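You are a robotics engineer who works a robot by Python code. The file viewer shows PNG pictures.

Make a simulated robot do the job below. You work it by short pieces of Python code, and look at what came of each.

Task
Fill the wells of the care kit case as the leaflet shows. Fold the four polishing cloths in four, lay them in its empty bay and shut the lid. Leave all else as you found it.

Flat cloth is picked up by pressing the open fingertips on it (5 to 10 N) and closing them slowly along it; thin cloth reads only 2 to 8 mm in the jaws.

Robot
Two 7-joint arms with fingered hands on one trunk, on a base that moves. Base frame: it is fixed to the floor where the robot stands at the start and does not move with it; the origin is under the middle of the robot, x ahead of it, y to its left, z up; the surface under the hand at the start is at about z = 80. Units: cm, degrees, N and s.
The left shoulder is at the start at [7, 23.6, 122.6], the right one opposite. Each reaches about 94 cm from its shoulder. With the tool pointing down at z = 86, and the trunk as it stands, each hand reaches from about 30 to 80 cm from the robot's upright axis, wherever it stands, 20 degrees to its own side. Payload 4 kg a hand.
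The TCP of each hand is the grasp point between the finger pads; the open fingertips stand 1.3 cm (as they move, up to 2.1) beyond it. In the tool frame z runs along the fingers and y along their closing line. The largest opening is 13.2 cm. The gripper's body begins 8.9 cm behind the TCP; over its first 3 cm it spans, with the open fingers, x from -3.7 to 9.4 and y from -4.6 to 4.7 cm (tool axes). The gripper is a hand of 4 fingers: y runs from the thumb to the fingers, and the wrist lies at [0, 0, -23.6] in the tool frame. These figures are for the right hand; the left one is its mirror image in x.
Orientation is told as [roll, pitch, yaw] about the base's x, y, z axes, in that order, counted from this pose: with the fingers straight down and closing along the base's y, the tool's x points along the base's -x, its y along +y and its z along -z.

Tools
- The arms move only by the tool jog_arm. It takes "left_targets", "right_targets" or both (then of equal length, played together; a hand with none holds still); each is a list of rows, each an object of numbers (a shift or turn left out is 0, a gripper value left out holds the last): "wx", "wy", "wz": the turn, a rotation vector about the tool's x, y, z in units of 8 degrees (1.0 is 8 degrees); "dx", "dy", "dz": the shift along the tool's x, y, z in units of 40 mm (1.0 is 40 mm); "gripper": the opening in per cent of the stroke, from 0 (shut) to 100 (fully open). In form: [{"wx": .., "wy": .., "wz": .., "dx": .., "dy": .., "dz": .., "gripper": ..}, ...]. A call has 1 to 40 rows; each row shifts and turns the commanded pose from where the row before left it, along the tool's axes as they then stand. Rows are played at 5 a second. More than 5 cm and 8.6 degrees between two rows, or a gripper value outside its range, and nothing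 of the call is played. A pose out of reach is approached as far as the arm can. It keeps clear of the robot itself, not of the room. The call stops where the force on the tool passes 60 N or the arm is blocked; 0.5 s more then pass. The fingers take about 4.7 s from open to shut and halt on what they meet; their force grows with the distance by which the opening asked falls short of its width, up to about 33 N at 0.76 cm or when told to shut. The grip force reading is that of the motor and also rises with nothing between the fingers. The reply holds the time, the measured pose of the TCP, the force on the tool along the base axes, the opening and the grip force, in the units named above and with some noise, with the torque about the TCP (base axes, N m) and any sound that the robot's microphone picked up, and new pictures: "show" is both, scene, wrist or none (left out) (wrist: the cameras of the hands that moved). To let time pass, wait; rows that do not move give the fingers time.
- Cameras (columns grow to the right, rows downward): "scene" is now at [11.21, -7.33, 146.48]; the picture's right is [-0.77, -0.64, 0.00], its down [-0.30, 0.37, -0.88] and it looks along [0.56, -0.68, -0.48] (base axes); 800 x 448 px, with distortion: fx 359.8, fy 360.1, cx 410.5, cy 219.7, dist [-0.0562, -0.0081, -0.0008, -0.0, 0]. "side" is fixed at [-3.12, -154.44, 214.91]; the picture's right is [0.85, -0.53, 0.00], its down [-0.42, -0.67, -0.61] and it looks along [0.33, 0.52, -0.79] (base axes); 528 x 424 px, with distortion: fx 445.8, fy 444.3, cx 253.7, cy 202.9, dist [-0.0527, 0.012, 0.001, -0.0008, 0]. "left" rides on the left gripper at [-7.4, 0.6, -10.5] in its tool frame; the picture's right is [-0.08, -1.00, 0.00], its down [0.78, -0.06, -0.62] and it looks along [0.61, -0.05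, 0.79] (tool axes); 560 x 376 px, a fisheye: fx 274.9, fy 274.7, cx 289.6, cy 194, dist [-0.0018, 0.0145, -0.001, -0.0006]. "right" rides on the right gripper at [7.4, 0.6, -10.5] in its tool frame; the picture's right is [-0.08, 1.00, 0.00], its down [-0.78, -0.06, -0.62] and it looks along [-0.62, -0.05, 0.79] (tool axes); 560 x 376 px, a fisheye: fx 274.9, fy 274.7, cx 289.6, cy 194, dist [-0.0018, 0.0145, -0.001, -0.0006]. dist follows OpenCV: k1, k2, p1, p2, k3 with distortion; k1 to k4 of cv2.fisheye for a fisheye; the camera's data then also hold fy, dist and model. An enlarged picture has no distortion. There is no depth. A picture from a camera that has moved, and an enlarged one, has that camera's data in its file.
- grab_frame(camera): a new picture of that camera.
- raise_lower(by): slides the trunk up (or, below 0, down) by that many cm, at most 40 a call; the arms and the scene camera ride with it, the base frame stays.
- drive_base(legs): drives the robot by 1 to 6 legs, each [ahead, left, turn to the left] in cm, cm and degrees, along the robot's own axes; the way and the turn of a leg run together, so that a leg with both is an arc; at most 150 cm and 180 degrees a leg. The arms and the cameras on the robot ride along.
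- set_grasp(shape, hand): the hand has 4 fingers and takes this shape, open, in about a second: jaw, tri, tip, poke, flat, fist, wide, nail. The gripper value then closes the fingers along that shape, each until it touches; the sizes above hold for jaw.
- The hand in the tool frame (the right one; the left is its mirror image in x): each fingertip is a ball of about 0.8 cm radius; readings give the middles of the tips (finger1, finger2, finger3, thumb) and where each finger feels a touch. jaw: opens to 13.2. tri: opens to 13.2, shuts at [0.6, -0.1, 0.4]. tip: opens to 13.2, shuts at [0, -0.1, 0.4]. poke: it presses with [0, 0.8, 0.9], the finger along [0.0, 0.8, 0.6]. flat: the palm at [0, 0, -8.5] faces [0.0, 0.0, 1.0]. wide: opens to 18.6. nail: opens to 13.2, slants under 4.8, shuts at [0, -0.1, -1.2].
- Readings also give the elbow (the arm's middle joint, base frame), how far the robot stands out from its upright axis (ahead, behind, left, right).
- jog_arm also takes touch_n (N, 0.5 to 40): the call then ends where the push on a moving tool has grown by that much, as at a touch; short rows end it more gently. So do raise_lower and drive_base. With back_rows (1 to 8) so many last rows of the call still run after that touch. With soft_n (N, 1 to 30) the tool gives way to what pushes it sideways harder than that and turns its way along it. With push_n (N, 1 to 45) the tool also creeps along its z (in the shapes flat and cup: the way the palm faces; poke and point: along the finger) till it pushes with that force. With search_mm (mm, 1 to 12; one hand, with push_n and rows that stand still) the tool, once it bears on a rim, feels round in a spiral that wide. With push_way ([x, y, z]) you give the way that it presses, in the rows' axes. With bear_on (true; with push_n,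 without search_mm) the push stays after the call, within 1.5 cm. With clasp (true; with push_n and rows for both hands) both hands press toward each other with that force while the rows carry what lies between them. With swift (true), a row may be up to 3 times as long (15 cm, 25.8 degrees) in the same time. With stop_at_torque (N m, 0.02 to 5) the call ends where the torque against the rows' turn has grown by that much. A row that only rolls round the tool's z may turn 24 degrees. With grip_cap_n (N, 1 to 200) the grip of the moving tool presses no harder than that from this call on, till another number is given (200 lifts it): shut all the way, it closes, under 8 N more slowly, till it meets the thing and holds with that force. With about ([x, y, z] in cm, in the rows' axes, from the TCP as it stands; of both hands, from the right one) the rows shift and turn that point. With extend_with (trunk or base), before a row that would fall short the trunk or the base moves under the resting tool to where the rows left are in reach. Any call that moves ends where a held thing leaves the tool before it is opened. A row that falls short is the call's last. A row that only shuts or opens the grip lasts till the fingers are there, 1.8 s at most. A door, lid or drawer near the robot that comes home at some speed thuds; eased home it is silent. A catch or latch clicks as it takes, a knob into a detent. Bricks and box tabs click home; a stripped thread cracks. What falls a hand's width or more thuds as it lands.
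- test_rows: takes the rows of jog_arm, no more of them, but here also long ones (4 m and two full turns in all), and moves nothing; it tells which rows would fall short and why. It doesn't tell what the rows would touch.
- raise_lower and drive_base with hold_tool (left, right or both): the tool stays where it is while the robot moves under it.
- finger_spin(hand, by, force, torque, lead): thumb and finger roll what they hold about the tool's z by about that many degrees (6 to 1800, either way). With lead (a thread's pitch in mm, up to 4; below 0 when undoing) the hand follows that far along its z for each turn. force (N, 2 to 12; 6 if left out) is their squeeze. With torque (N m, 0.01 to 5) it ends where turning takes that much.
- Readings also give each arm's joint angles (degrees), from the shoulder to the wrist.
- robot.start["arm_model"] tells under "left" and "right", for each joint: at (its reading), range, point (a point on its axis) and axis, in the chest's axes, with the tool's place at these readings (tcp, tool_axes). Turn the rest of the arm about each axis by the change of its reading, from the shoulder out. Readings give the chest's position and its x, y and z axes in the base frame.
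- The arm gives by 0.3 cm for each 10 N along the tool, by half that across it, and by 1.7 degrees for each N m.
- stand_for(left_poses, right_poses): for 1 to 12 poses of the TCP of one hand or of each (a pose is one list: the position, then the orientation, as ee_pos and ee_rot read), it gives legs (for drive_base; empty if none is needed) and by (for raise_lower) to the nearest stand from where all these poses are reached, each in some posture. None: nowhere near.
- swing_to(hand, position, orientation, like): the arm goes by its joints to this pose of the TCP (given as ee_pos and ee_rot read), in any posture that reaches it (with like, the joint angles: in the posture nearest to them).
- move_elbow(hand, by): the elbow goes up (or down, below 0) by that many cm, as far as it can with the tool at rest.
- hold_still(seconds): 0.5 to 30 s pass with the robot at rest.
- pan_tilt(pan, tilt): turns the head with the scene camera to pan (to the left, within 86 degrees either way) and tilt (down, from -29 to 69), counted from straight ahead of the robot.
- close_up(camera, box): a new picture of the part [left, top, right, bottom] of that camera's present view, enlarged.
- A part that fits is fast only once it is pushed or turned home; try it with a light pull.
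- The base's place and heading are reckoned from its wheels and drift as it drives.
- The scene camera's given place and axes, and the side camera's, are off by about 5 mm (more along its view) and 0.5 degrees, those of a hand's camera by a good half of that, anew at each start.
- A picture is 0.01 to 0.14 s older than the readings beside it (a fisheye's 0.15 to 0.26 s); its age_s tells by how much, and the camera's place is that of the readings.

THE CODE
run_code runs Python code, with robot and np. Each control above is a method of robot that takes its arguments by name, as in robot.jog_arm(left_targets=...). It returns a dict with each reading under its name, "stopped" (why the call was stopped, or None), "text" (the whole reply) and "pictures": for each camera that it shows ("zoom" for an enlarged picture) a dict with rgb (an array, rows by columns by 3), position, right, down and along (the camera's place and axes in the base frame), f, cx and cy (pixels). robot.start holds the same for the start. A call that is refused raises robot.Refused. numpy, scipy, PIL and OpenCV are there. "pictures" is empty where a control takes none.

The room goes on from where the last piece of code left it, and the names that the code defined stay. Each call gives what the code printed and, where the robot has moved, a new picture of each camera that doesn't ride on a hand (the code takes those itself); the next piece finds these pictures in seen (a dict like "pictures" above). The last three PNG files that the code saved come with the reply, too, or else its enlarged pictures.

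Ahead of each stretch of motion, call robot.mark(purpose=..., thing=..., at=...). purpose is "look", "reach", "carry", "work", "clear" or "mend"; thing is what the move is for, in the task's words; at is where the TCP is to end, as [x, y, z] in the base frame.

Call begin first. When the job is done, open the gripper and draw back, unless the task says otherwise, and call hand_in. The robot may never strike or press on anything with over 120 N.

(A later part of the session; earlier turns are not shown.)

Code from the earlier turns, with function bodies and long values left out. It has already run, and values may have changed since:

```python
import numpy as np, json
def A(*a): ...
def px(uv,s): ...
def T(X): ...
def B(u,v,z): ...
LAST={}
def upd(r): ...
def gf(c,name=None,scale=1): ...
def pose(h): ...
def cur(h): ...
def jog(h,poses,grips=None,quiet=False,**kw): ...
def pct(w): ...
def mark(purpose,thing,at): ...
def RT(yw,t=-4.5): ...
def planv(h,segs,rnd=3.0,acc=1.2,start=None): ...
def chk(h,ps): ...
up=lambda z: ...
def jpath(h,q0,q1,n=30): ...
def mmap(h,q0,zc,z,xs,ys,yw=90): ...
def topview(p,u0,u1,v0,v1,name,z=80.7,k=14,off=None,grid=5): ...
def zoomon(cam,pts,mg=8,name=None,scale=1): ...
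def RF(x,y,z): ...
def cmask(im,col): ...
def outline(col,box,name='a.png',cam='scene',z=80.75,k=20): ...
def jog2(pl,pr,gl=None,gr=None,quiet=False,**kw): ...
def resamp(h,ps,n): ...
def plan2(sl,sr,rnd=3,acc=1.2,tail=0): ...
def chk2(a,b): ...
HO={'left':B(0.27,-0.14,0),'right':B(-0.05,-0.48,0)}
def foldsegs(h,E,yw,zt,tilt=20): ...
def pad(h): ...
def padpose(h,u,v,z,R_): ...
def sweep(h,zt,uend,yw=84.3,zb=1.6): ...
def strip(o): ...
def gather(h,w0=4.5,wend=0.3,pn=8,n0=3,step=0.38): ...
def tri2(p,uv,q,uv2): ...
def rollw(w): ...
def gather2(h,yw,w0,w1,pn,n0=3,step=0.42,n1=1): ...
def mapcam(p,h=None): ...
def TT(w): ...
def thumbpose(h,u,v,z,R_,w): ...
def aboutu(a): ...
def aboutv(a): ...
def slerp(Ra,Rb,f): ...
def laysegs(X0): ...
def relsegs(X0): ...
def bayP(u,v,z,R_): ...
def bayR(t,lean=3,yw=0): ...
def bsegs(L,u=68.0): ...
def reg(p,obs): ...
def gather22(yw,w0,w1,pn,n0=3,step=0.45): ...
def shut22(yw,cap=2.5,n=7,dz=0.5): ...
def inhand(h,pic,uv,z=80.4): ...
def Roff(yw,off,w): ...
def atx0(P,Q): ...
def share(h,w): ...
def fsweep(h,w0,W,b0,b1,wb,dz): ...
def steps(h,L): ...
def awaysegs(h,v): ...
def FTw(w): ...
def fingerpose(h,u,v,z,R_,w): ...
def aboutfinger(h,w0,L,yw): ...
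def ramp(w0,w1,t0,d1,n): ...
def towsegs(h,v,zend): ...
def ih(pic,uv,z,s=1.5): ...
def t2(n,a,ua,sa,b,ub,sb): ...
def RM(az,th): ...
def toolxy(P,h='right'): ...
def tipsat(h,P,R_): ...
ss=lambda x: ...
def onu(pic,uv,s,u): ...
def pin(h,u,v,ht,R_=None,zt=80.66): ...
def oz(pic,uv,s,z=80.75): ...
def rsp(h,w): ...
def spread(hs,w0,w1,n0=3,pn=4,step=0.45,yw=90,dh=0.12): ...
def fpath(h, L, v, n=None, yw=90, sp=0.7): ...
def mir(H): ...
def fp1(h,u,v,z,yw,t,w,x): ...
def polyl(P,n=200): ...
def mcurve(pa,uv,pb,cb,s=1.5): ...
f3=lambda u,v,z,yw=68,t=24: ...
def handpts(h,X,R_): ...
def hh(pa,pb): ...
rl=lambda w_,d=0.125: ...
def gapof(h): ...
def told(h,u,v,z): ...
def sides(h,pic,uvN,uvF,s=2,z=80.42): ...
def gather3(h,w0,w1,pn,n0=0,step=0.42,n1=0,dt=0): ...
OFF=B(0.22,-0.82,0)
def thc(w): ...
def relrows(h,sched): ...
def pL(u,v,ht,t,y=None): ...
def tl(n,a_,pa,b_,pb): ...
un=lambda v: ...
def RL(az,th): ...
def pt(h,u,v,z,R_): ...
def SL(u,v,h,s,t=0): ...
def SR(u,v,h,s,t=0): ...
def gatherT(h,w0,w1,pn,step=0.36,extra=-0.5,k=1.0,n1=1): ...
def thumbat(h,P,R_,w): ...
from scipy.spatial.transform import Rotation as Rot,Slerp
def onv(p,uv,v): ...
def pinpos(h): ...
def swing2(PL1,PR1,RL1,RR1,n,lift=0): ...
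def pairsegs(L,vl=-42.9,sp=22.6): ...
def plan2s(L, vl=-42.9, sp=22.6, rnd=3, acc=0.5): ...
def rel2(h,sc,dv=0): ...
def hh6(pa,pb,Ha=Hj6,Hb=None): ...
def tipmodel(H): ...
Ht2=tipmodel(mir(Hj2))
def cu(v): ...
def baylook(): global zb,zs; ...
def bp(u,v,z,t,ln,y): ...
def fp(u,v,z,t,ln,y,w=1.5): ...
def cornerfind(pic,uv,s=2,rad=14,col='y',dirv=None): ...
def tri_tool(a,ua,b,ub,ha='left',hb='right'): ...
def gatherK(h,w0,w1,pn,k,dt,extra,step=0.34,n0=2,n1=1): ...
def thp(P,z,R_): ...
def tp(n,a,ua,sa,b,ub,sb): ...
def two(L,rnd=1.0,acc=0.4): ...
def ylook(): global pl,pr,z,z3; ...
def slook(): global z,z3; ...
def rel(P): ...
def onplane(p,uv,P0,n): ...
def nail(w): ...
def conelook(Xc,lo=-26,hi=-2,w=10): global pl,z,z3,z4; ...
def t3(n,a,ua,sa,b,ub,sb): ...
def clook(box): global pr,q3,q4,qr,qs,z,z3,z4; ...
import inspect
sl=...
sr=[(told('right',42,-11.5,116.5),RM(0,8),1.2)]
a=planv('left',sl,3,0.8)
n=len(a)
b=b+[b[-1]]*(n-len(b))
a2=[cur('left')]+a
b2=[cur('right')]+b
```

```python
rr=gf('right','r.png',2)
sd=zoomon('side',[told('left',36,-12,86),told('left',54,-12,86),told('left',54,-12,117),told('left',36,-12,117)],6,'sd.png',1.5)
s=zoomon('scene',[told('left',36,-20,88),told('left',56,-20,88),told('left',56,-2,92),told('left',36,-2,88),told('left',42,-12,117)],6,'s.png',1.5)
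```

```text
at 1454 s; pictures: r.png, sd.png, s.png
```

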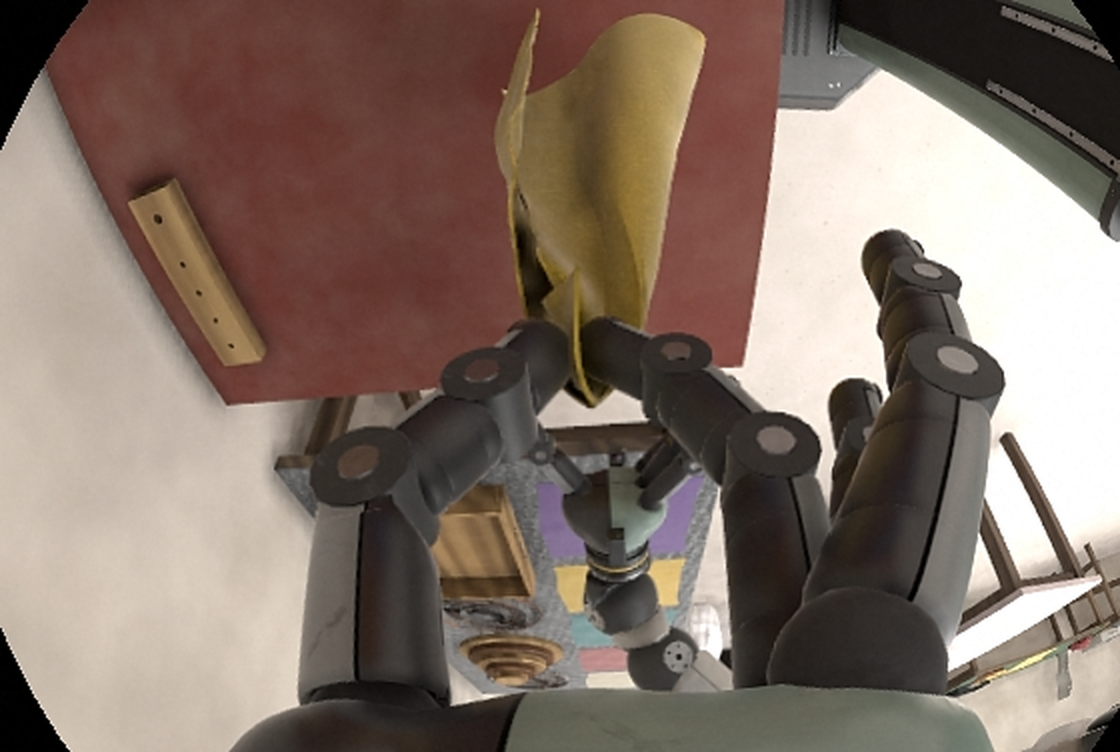

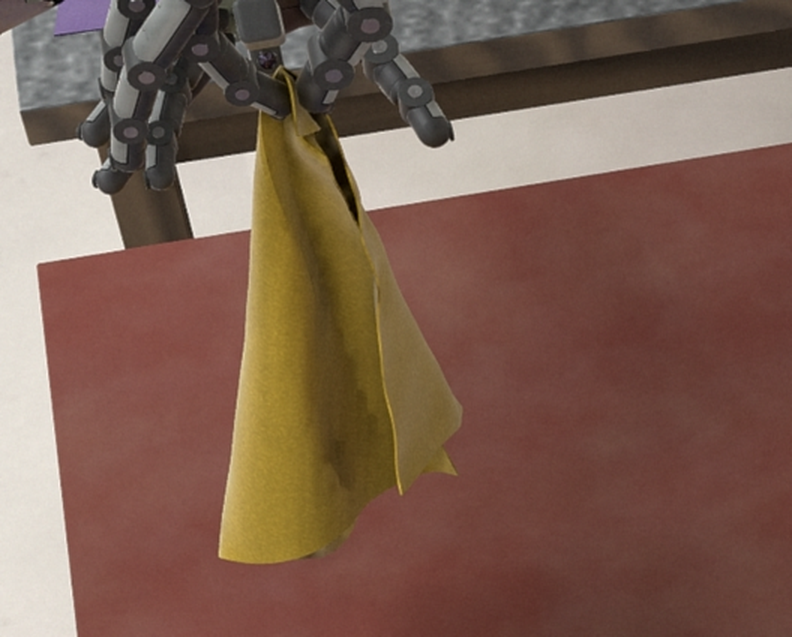

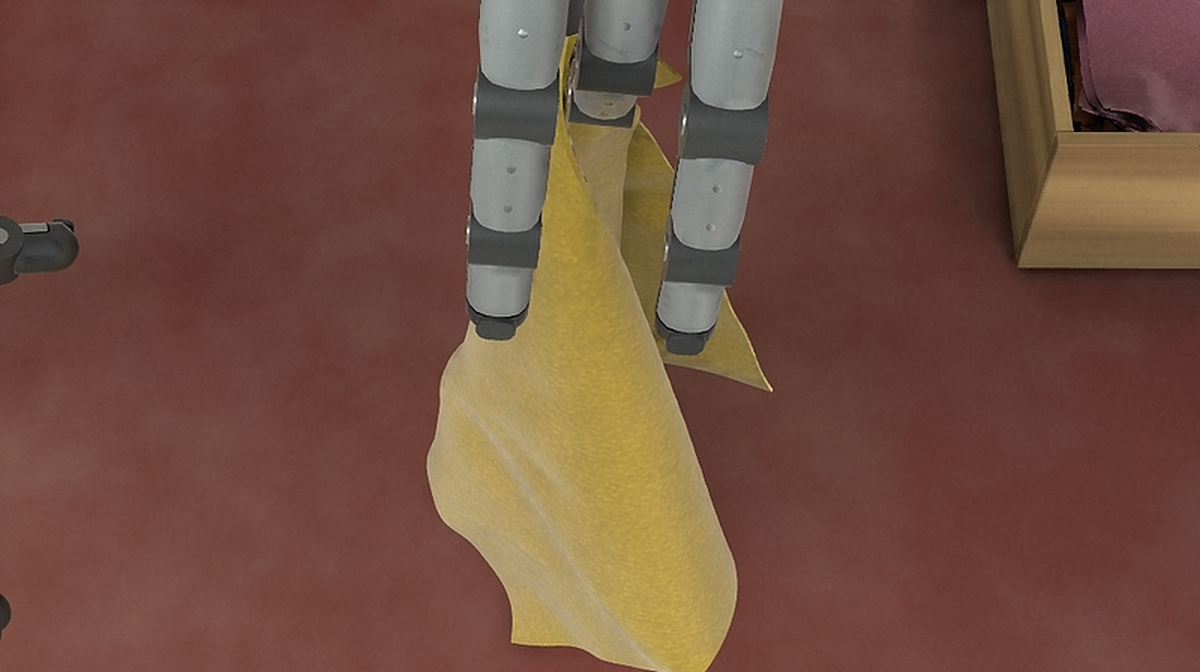

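```python
S=mapcam(s);D=mapcam(sd);Rr=mapcam(rr,'right')
c1=t3('C1 scene-side',S,(772,390),1.5,D,(402,494),1.5)
t3('C1 right-side',Rr,(538,10),2,D,(402,494),1.5)
t3('C1 right-scene',Rr,(538,10),2,S,(772,390),1.5)
t3('C2 right-side',Rr,(502,91),2,D,(457,474),1.5)
t3('edge bulge right-side',Rr,(496,140),2,D,(461,415),1.5)
t3('near lobe',Rr,(705,38),2,D,(220,556),1.5)
print(T(pinpos('right')))
```

```text
C1 scene-side [ 42.99 -17.64  96.36] 0.11
C1 right-side [ 43.14 -17.25  96.1 ] 0.06
C1 right-scene [ 43.12 -17.29  96.41] 0.38
C2 right-side [ 46.2  -11.91  91.99] 0.15
edge bulge right-side [46.86 -9.12 93.42] 0.0
near lobe [ 33.43 -14.3   91.31] 0.05
[ 42.   -11.42 116.31]
at 1454 s; pictures: none, as the robot has not moved
```

```python
def epi(a,ua,sa,b,poly,sb):
    poly=np.array(poly,float);best=None
    for i in range(len(poly)-1):
        for t in np.linspace(0,1,40):
            q=poly[i]*(1-t)+poly[i+1]*t;P,e=tri2(a,px(ua,sa),b,px(q,sb))
            if best is None or e<best[0]: best=(e,P,q)
    return T(best[1]),round(best[0],2),best[2].round()
e1=epi(S,(727,292),1.5,D,[(402,494),(396,460),(393,420),(385,370),(379,320),(376,280)],1.5);print(e1)
e2=epi(S,(690,366),1.5,D,[(402,494),(412,474),(432,455),(455,437),(462,415)],1.5);print(e2)
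n_=un(np.cross(e1[0]-c1,e2[0]-c1));print('normal',n_,np.degrees(np.arctan2(n_[1],n_[0])),'bis',un(un(e1[0]-c1)+un(e2[0]-c1)))
print('tip',t3('tip',S,(682,77),1.5,Rr,(576,268),2))
for ang in (170,180,190):
    ps=[pt('right',42,-11.4,116.3,RM(x,8)) for x in np.linspace(0,ang,26)[1:]];print(ang,chk('right',ps))
```

```text
(array([ 43.45, -15.78, 102.38]), np.float64(0.02), array([386., 378.]))
(array([ 44.48, -14.64,  95.56]), np.float64(0.01), array([424., 462.]))
normal [-0.9   0.43 -0.07] 154.49389748160343 bis [0.35 0.8  0.49]
tip [ 41.63 -14.07 115.88] 0.41
tip [ 41.63 -14.07 115.88]
170 True
180 True
190 True
at 1454 s; pictures: scene, side
```

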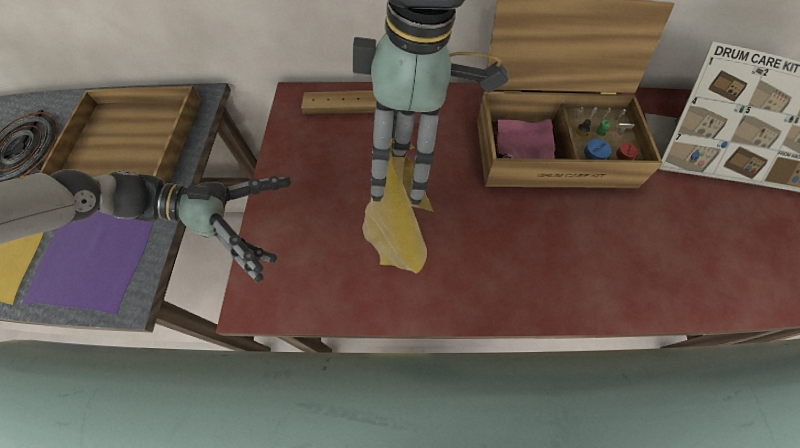

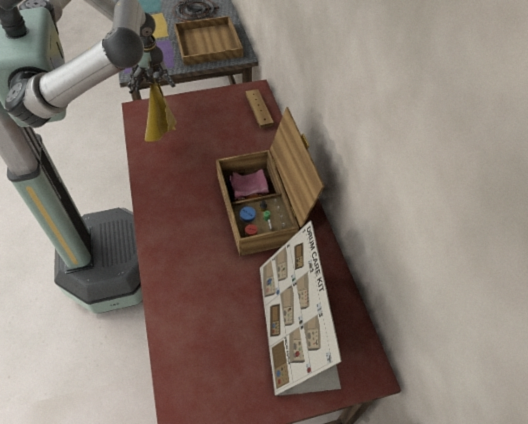

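```python
n=28;ss=np.arange(1,n+1)/n
def trap(s,r=0.2):
    v=1/(1-r);return np.where(s<r,v*s*s/(2*r),np.where(s>1-r,1-v*(1-s)**2/(2*r),v*(s-r/2)))
P0=T(pinpos('right'));b=[pt('right',*P0,RM(185*x,8)) for x in trap(ss)]
Rl=RL(-20,70);zl=Rl[:,2];g=B(40.8,-7.35,97.4)
pre=pt('left',*T(g-zl*9),Rl)
X0,R0_=cur('left');sl_=Slerp([0,1],Rot.from_matrix([R0_,Rl]))
a=[(X0+(pre[0]-X0)*x,sl_(x).as_matrix()) for x in np.clip(trap(ss),0,1)]
ent=[(pre[0]+zl*k,Rl) for k in (3,6,9)]
print(T(pre[0]),chk('left',a+ent),chk('right',b))
if chk('left',a+ent) and chk('right',b):
    mark('mend','yellow polishing cloth',pre[0])
    r=jog2(a,b,[pct(4.6)]*n,[None]*n)
    rr=gf('right');l=gf('left','l.png',2)
    sd=zoomon('side',[told('left',34,-12,86),told('left',54,-12,86),told('left',54,-12,117),told('left',34,-12,117)],6,'sd.png',1.5)
    s=zoomon('scene',[told('left',34,-20,88),told('left',52,-20,88),told('left',52,6,98),told('left',34,6,92),told('left',42,-12,117)],6,'s.png',1.5)
```

```text
[ 44.36   0.12 100.32] True True
t=1459.5 stopped=None
 left T=[ 44.25   0.24 100.07] rot=[ 0.3  70.3  70.33] F=[-0.62  0.96  0.3 ] w=4.58 gf=0.0 q=[  86   56 -121   93  -22   61  -54]
 right T=[ 42.27 -12.54 116.41] rot=[ -0.2   -8.   -84.97] F=[-0.07 -0.13 -0.4 ] w=0.0 gf=8.6 q=[ 146   -6 -126  108  -43   44 -165]
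 left joints allow a turn about the tool's z of: [130.0, -250.0]
 right joints allow a turn about the tool's z of: [350.0, -10.0]
at 1460 s; pictures: scene, side, l.png, sd.png, s.png
```

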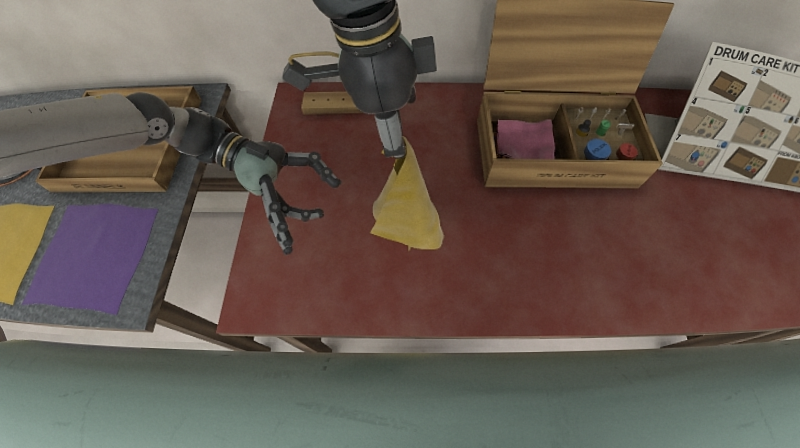

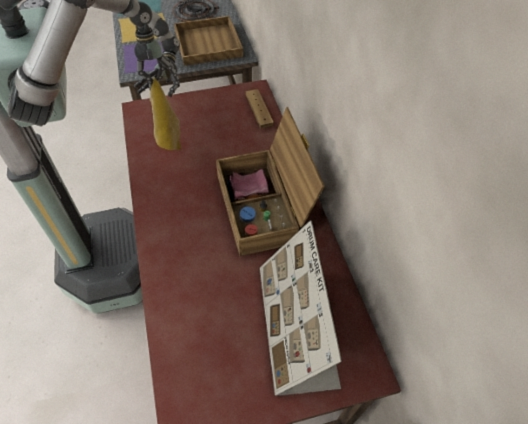

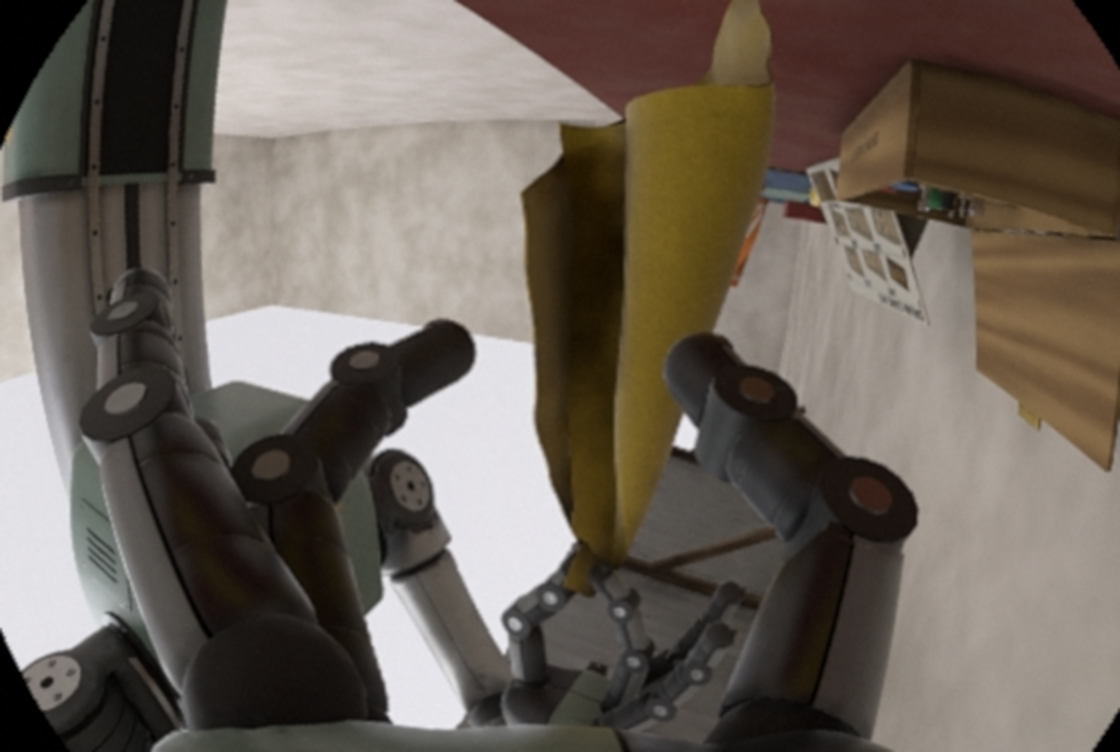

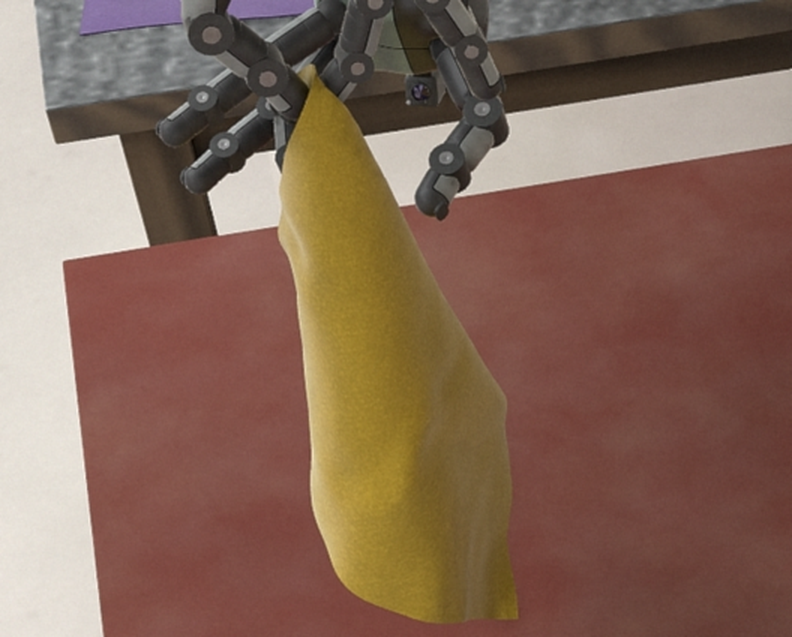

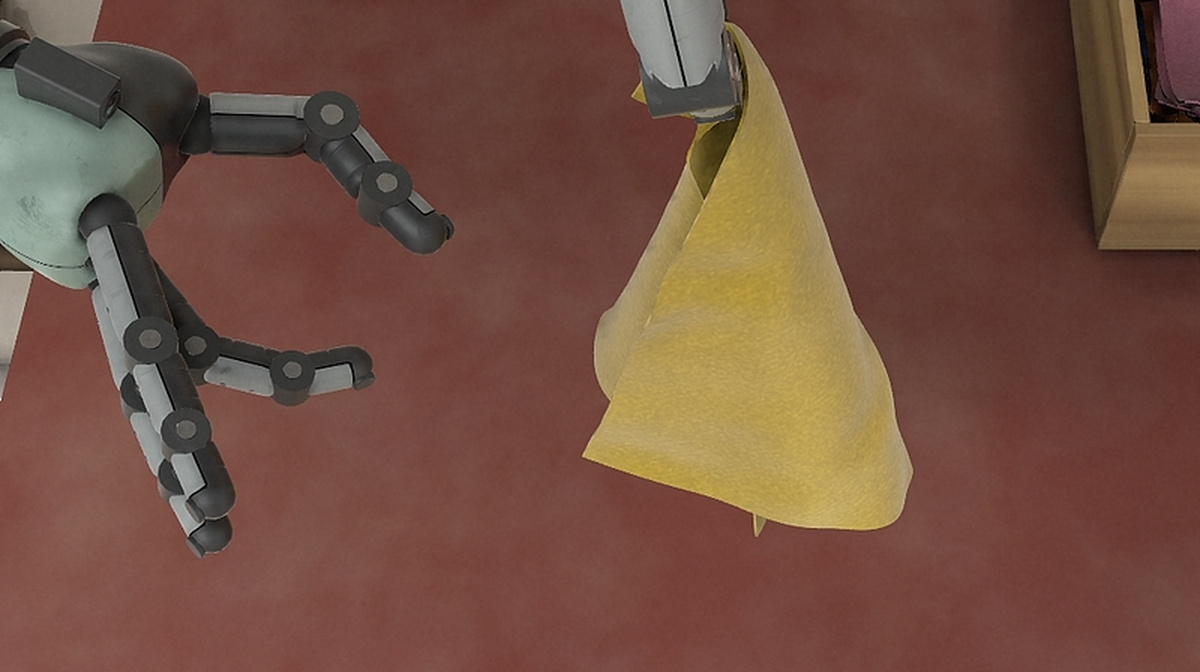

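```python
l=gf('left','l.png',2);rr=gf('right','r.png',2)
s=zoomon('scene',[told('left',34,-20,88),told('left',52,-20,88),told('left',52,6,98),told('left',34,6,92),told('left',42,-12,117)],6,'s.png',1.5)
S=mapcam(s);L=mapcam(l,'left');Rr=mapcam(rr,'right')
c1=t3('C1',S,(583,456),1.5,L,(523,192),2)
```

```text
C1 [39.07 -6.45 96.09] 0.13
at 1460 s; pictures: l.png, r.png, s.png
```

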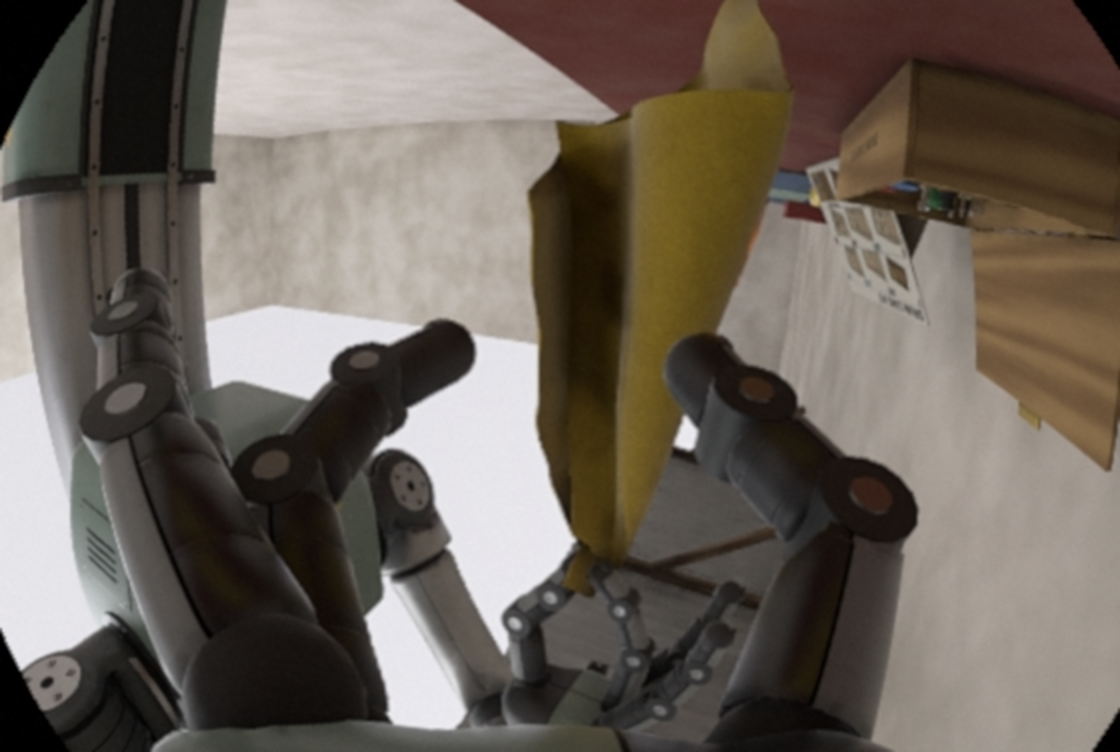

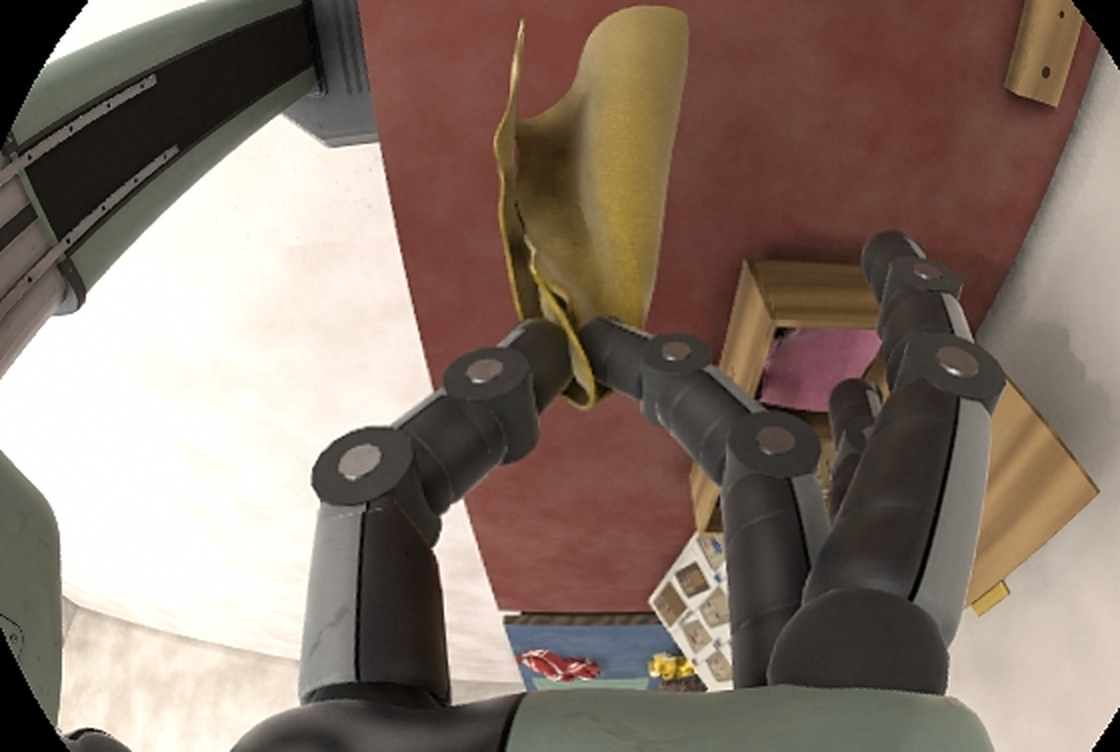

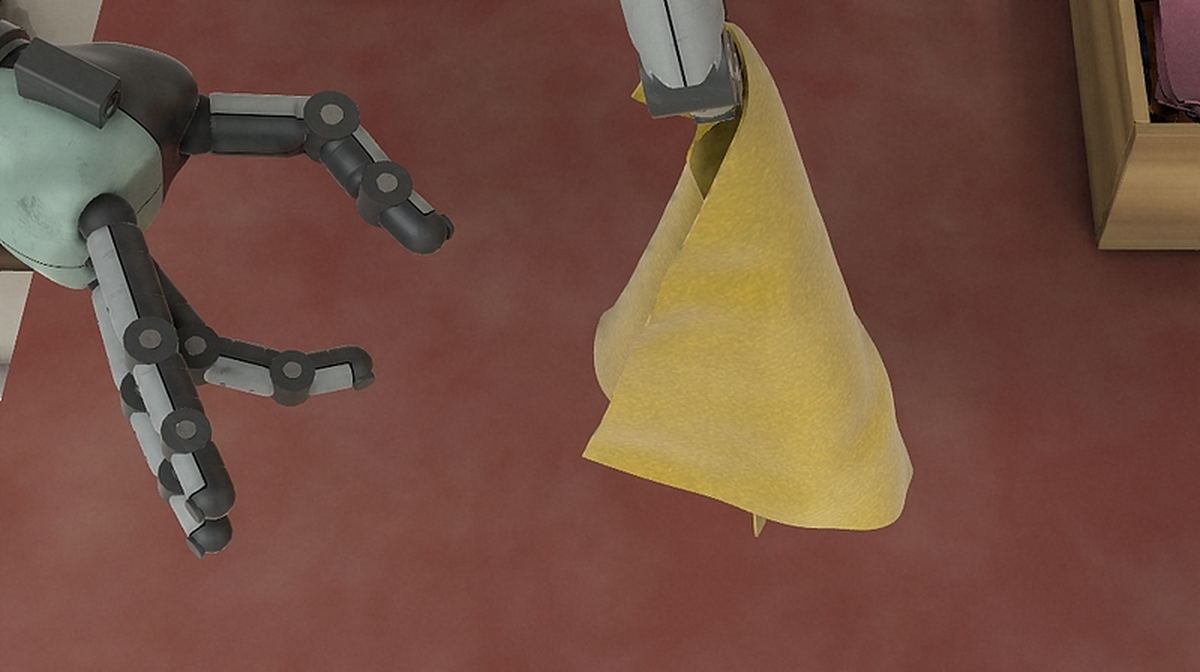

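```python
c1=t3('C1',S,(583,456),1.5,L,(529,193),2)
t3('C1 r',S,(583,456),1.5,Rr,(522,19),2)
e1=epi(S,(612,398),1.5,L,[(529,193),(533,250),(535,300),(539,380),(539,430)],2);print(e1)
e1b=epi(S,(612,398),1.5,Rr,[(522,19),(515,70),(505,115),(498,150)],2);print(e1b)
e2=epi(S,(660,483),1.5,L,[(529,193),(545,175),(560,162),(561,150)],2);print(e2)
n_=un(np.cross(e1[0]-c1,e2[0]-c1));bis=un(un(e1[0]-c1)+un(e2[0]-c1));print('normal',n_,np.degrees(np.arctan2(n_[1],n_[0])),'bis',bis, 'ang',np.degrees(np.arccos(un(e1[0]-c1)@un(e2[0]-c1))))
print(t3('lobe',Rr,(660,6),2,L,(690,91),2))
print(LAST['left_fingertips'],LAST['right_fingertips'])
```

```text
C1 [39.1  -6.44 96.04] 0.1
C1 r [39.44 -6.36 95.35] 0.33
(array([ 39.15,  -7.95, 100.73]), np.float64(0.02), array([535., 306.]))
(array([ 39.27,  -7.93, 100.5 ]), np.float64(0.01), array([514.,  72.]))
(array([38.05, -9.44, 95.8 ]), np.float64(0.0), array([533., 189.]))
normal [ 0.94 -0.32 -0.11] -18.765815129800227 bis [-0.2  -0.8   0.56] ang 77.65128293759689
lobe [46.99 -5.56 92.55] 1.94
[46.99 -5.56 92.55]
[[-2.34, 10.15, -1.18], [-0.01, 3.03, 0.51], [2.37, 10.28, -1.22], [-0.04, -3.28, 0.4]] [[2.34, 7.82, 0.28], [-0.01, 0.5, 0.59], [-2.36, 7.73, 0.41], [0.01, -1.04, 0.47]]
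at 1460 s; pictures: none, as the robot has not moved
```

```python
g=B(38.65,-8.4,97.0);Rl=RL(-20,70);zl=Rl[:,2]
p1=pt('left',*T(g-zl*3.8),Rl)
a=planv('left',[(*p1,1.3)],2,0.5)
if chk('left',a+[pt('left',*T(g),Rl)]):
    mark('reach','yellow polishing cloth',pt('left',*T(g),Rl)[0])
    r=jog('left',a,[pct(3.6)]*len(a))
    l=gf('left','l.png',2);rr=gf('right','r.png',2)
    s=zoomon('scene',[told('left',34,-16,92),told('left',48,-16,92),told('left',48,4,102),told('left',32,4,96)],6,'s.png',1.3)
```

```text
t=1462.4 stopped=None
 left T=[40.46 -5.4  97.93] rot=[ 0.3  70.3  70.33] F=[-0.75  0.39  0.2 ] w=3.62 gf=0.2 q=[  80   54 -118  100  -18   51  -51]
 left joints allow a turn about the tool's z of: [130.0, -240.0]
at 1462 s; pictures: scene, side, l.png, r.png, s.png
```

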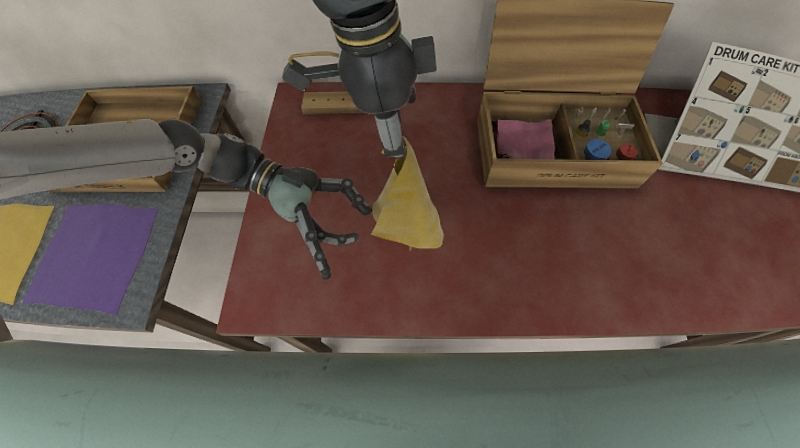

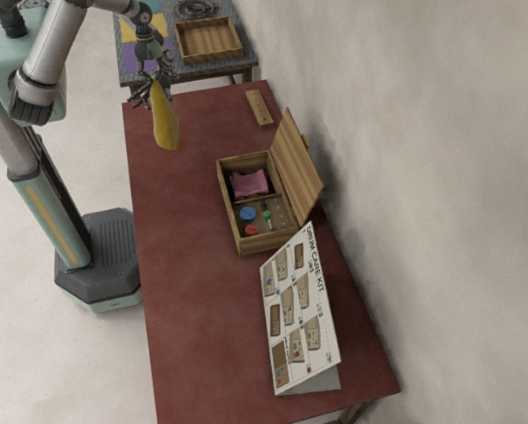

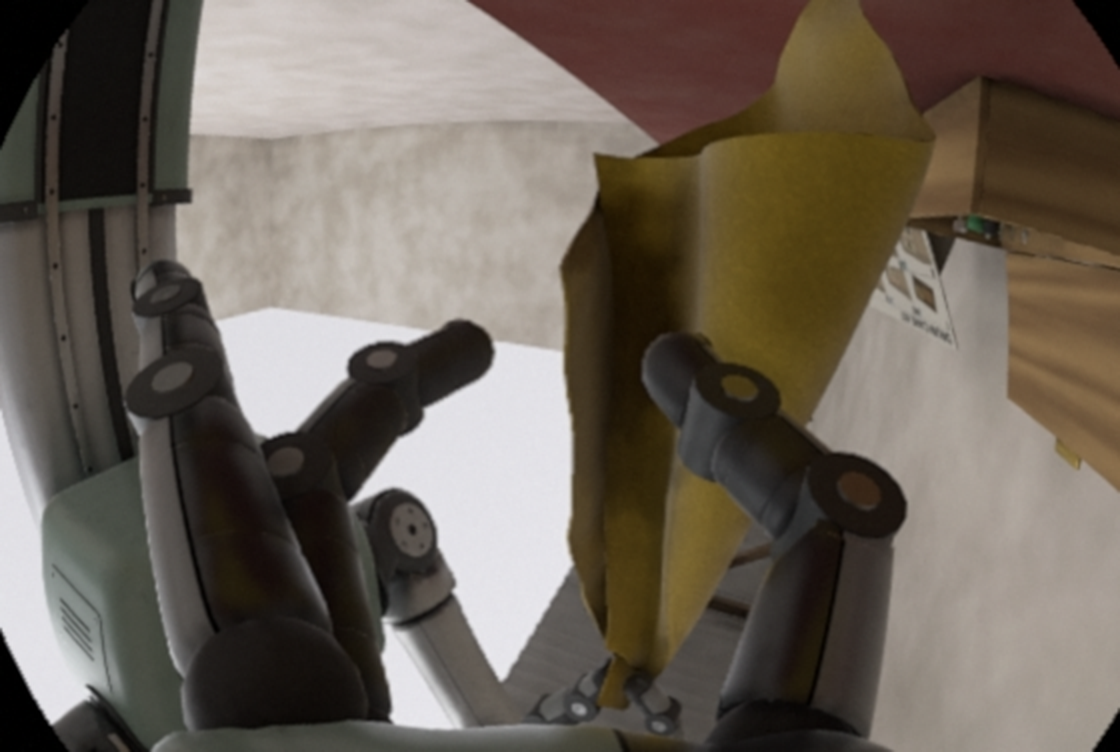

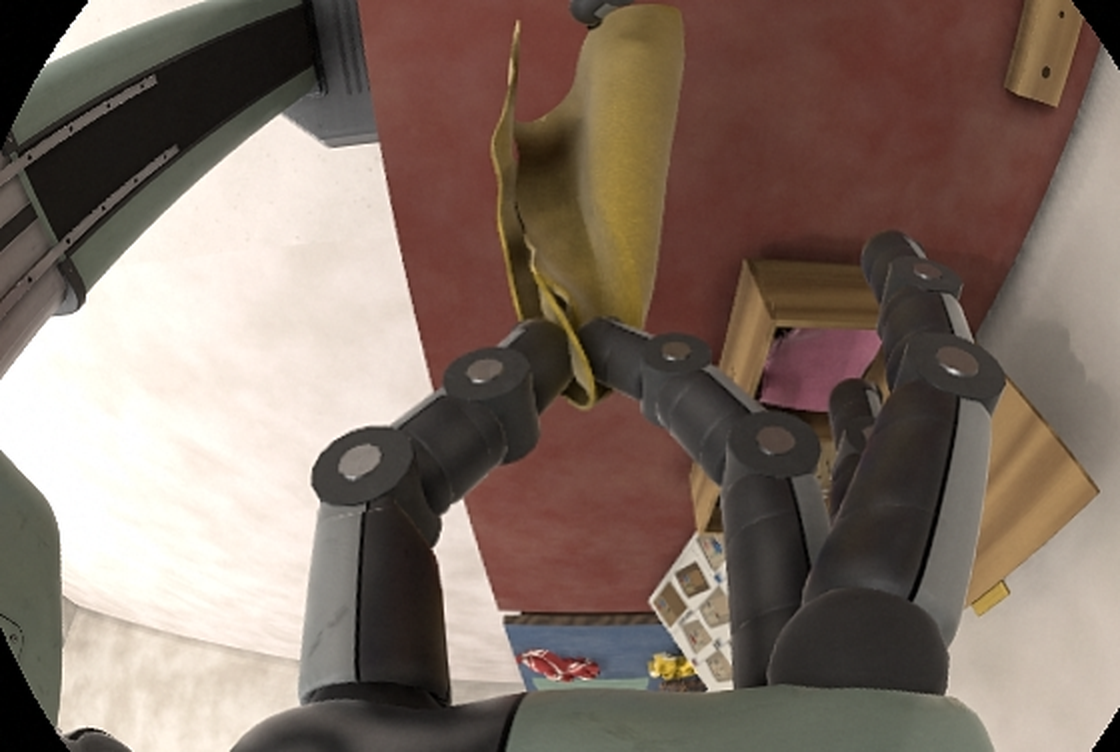

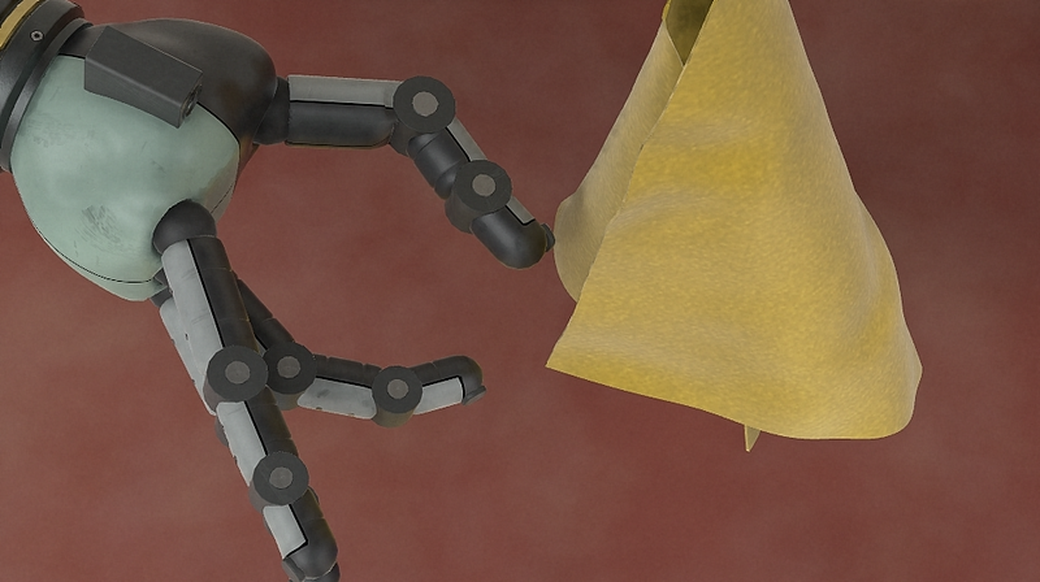

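```python
S=mapcam(s);L=mapcam(l,'left')
c1=t3('C1',S,(547,366),1.3,L,(561,268),2)
X,Rm=pose('left');P=X-OFF-HO['left']+up(.35)
ctool=Rm.T@(B(*c1)-P);print('corner in tool',ctool)
e1=epi(S,(580,298),1.3,L,[(561,268),(565,330),(570,400),(572,480),(570,540)],2);print(e1,Rm.T@(B(*e1[0])-P))
fm=t3('finger2',S,(465,378),1.3,L,(462,350),2);print(Rm.T@(B(*fm)-P));th_=t3('thumb',S,(522,243),1.3,L,(676,367),2);print(Rm.T@(B(*th_)-P));print(LAST['left_fingertips'])
```

```text
C1 [38.78 -6.59 96.04] 0.11
corner in tool [-1.29  0.38  3.03]
(array([ 38.97,  -8.06, 100.6 ]), np.float64(0.01), array([570., 408.])) [ 3.44 -0.3   2.74]
finger2 [37.37 -4.21 98.11] 0.1
[0.06 2.52 0.69]
thumb [42.38 -5.77 98.09] 0.0
[-0.03 -2.72  0.46]
[[-2.26, 9.77, -0.81], [-0.01, 2.71, 0.52], [2.37, 10.28, -1.22], [0.03, -2.79, 0.34]]
at 1462 s; pictures: none, as the robot has not moved
```

```python
X,Rm=cur('left');X2=X+Rm@A(0.42,0.2,4.0)
a=planv('left',[(X2,Rm,0.9)],2,0.5);n=len(a)
gs=[pct(w) for w in np.linspace(3.2,2.4,n)]
if chk('left',a):
    mark('reach','yellow polishing cloth',X2)
    r=jog('left',a+[a[-1]]*9,gs+[0]*9,grip_cap_n=8.5)
    print(gapof('left'),gapof('right'),LAST['left_grip_force'] if 'left_grip_force' in LAST else '')
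    l=gf('left','l.png',2);rr=gf('right','r.png',2)
    s=zoomon('scene',[told('left',34,-16,92),told('left',48,-16,92),told('left',48,4,102),told('left',32,4,96)],6,'s.png',1.3)
```

```text
t=1466.9 stopped=None
 left T=[38.92 -9.04 97.02] rot=[ 0.3  70.3  70.43] F=[-0.62  0.64  0.1 ] w=0.0 gf=7.9 q=[  77   52 -117  103  -16   45  -50]
 left joints allow a turn about the tool's z of: [130.0, -240.0]
0.13 -0.06
at 1468 s; pictures: scene, side, l.png, r.png, s.png
```

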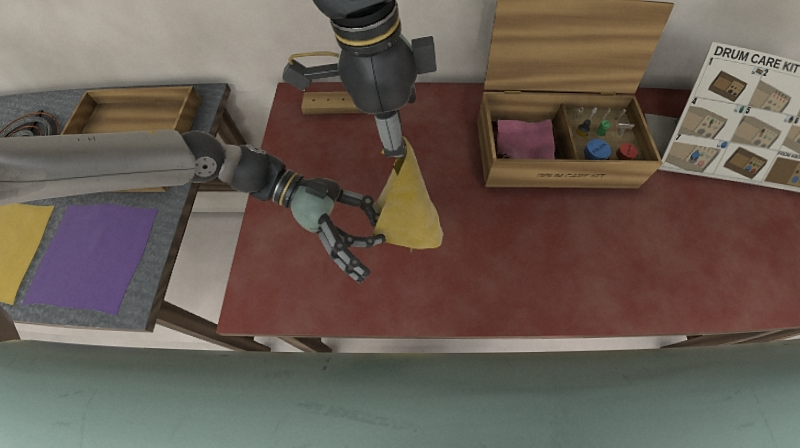

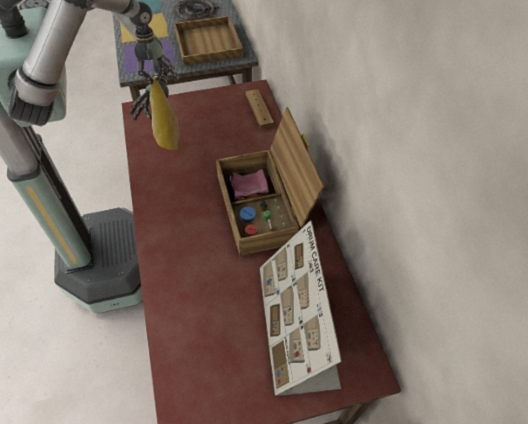

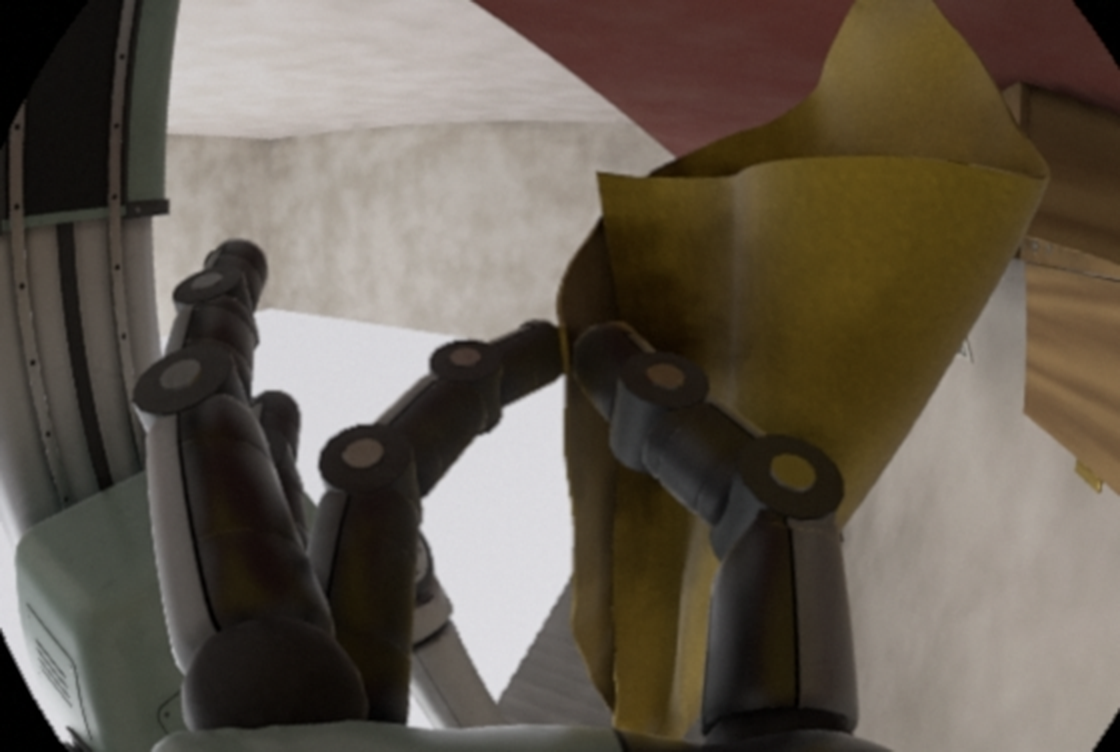

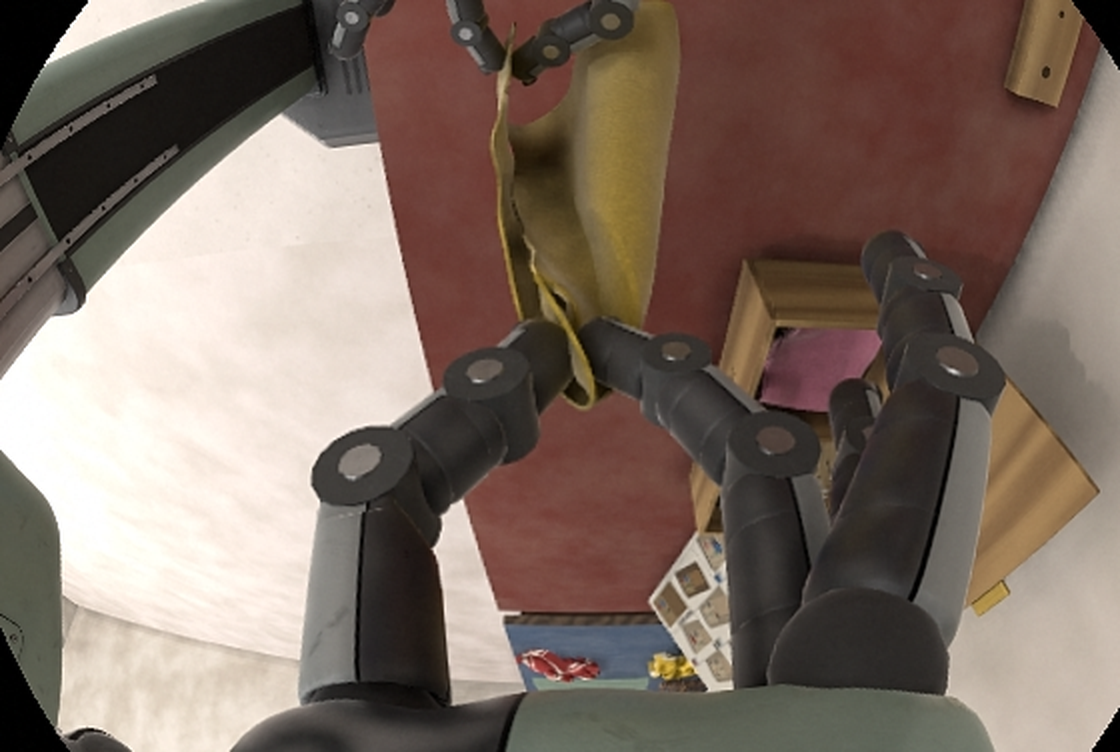

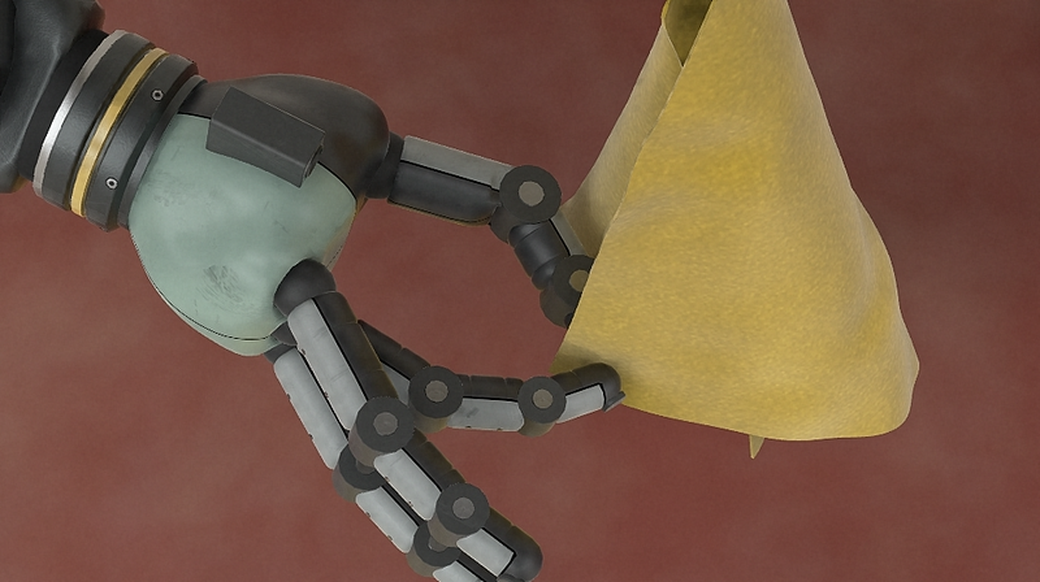

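```python
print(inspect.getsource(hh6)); 
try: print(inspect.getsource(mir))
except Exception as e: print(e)
n=34
PL,PR=pinpos('left'),pinpos('right');PL1=B(38,3,110.5);PR1=B(38,-19.0,110.5)
mid0=(PL+PR)/2;d0=un(PR-PL);h0=np.linalg.norm(PR-PL)/2;mid1=(PL1+PR1)/2;d1=un(PR1-PL1);h1=np.linalg.norm(PR1-PL1)/2;om=np.arccos(d0@d1)
slL=Slerp([0,1],Rot.from_matrix([cur('left')[1],RT(90,0)]))
a=[];b=[]
for i in range(1,n+1):
    s0=i/n;s_=s0*s0*(3-2*s0);sy=float(trap(np.array(min(1,i/28)),0.15))
    d=(np.sin((1-s_)*om)*d0+np.sin(s_*om)*d1)/np.sin(om);m=mid0+(mid1-mid0)*s_+up(1.5*np.sin(np.pi*s_))
    hl=h0+(h1-h0)*np.clip((s0-0.6)/0.4,0,1)-0.2*np.sin(np.pi*s0)
    a.append(pt('left',*T(m-d*hl),slL(s_).as_matrix()));b.append(pt('right',*T(m+d*hl),RM(185*(1-sy),8*(1-s_))))
print(2*h0,chk('left',a),chk('right',b))
print([round(float(hh6(p,q,mir(Ht2),Ht2)),1) for p,q in zip(a[::3],b[::3])])
```

```text
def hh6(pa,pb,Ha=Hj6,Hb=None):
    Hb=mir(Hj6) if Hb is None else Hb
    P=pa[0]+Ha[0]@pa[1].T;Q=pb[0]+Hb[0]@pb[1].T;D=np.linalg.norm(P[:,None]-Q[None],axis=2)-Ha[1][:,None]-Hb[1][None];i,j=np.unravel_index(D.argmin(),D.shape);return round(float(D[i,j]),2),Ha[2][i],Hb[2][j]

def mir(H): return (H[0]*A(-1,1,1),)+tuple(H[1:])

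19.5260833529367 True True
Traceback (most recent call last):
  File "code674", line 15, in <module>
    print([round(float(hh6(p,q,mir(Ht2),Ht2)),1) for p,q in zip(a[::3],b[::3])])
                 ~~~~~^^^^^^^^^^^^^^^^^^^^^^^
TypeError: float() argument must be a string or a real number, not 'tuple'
at 1468 s; pictures: scene, side
```

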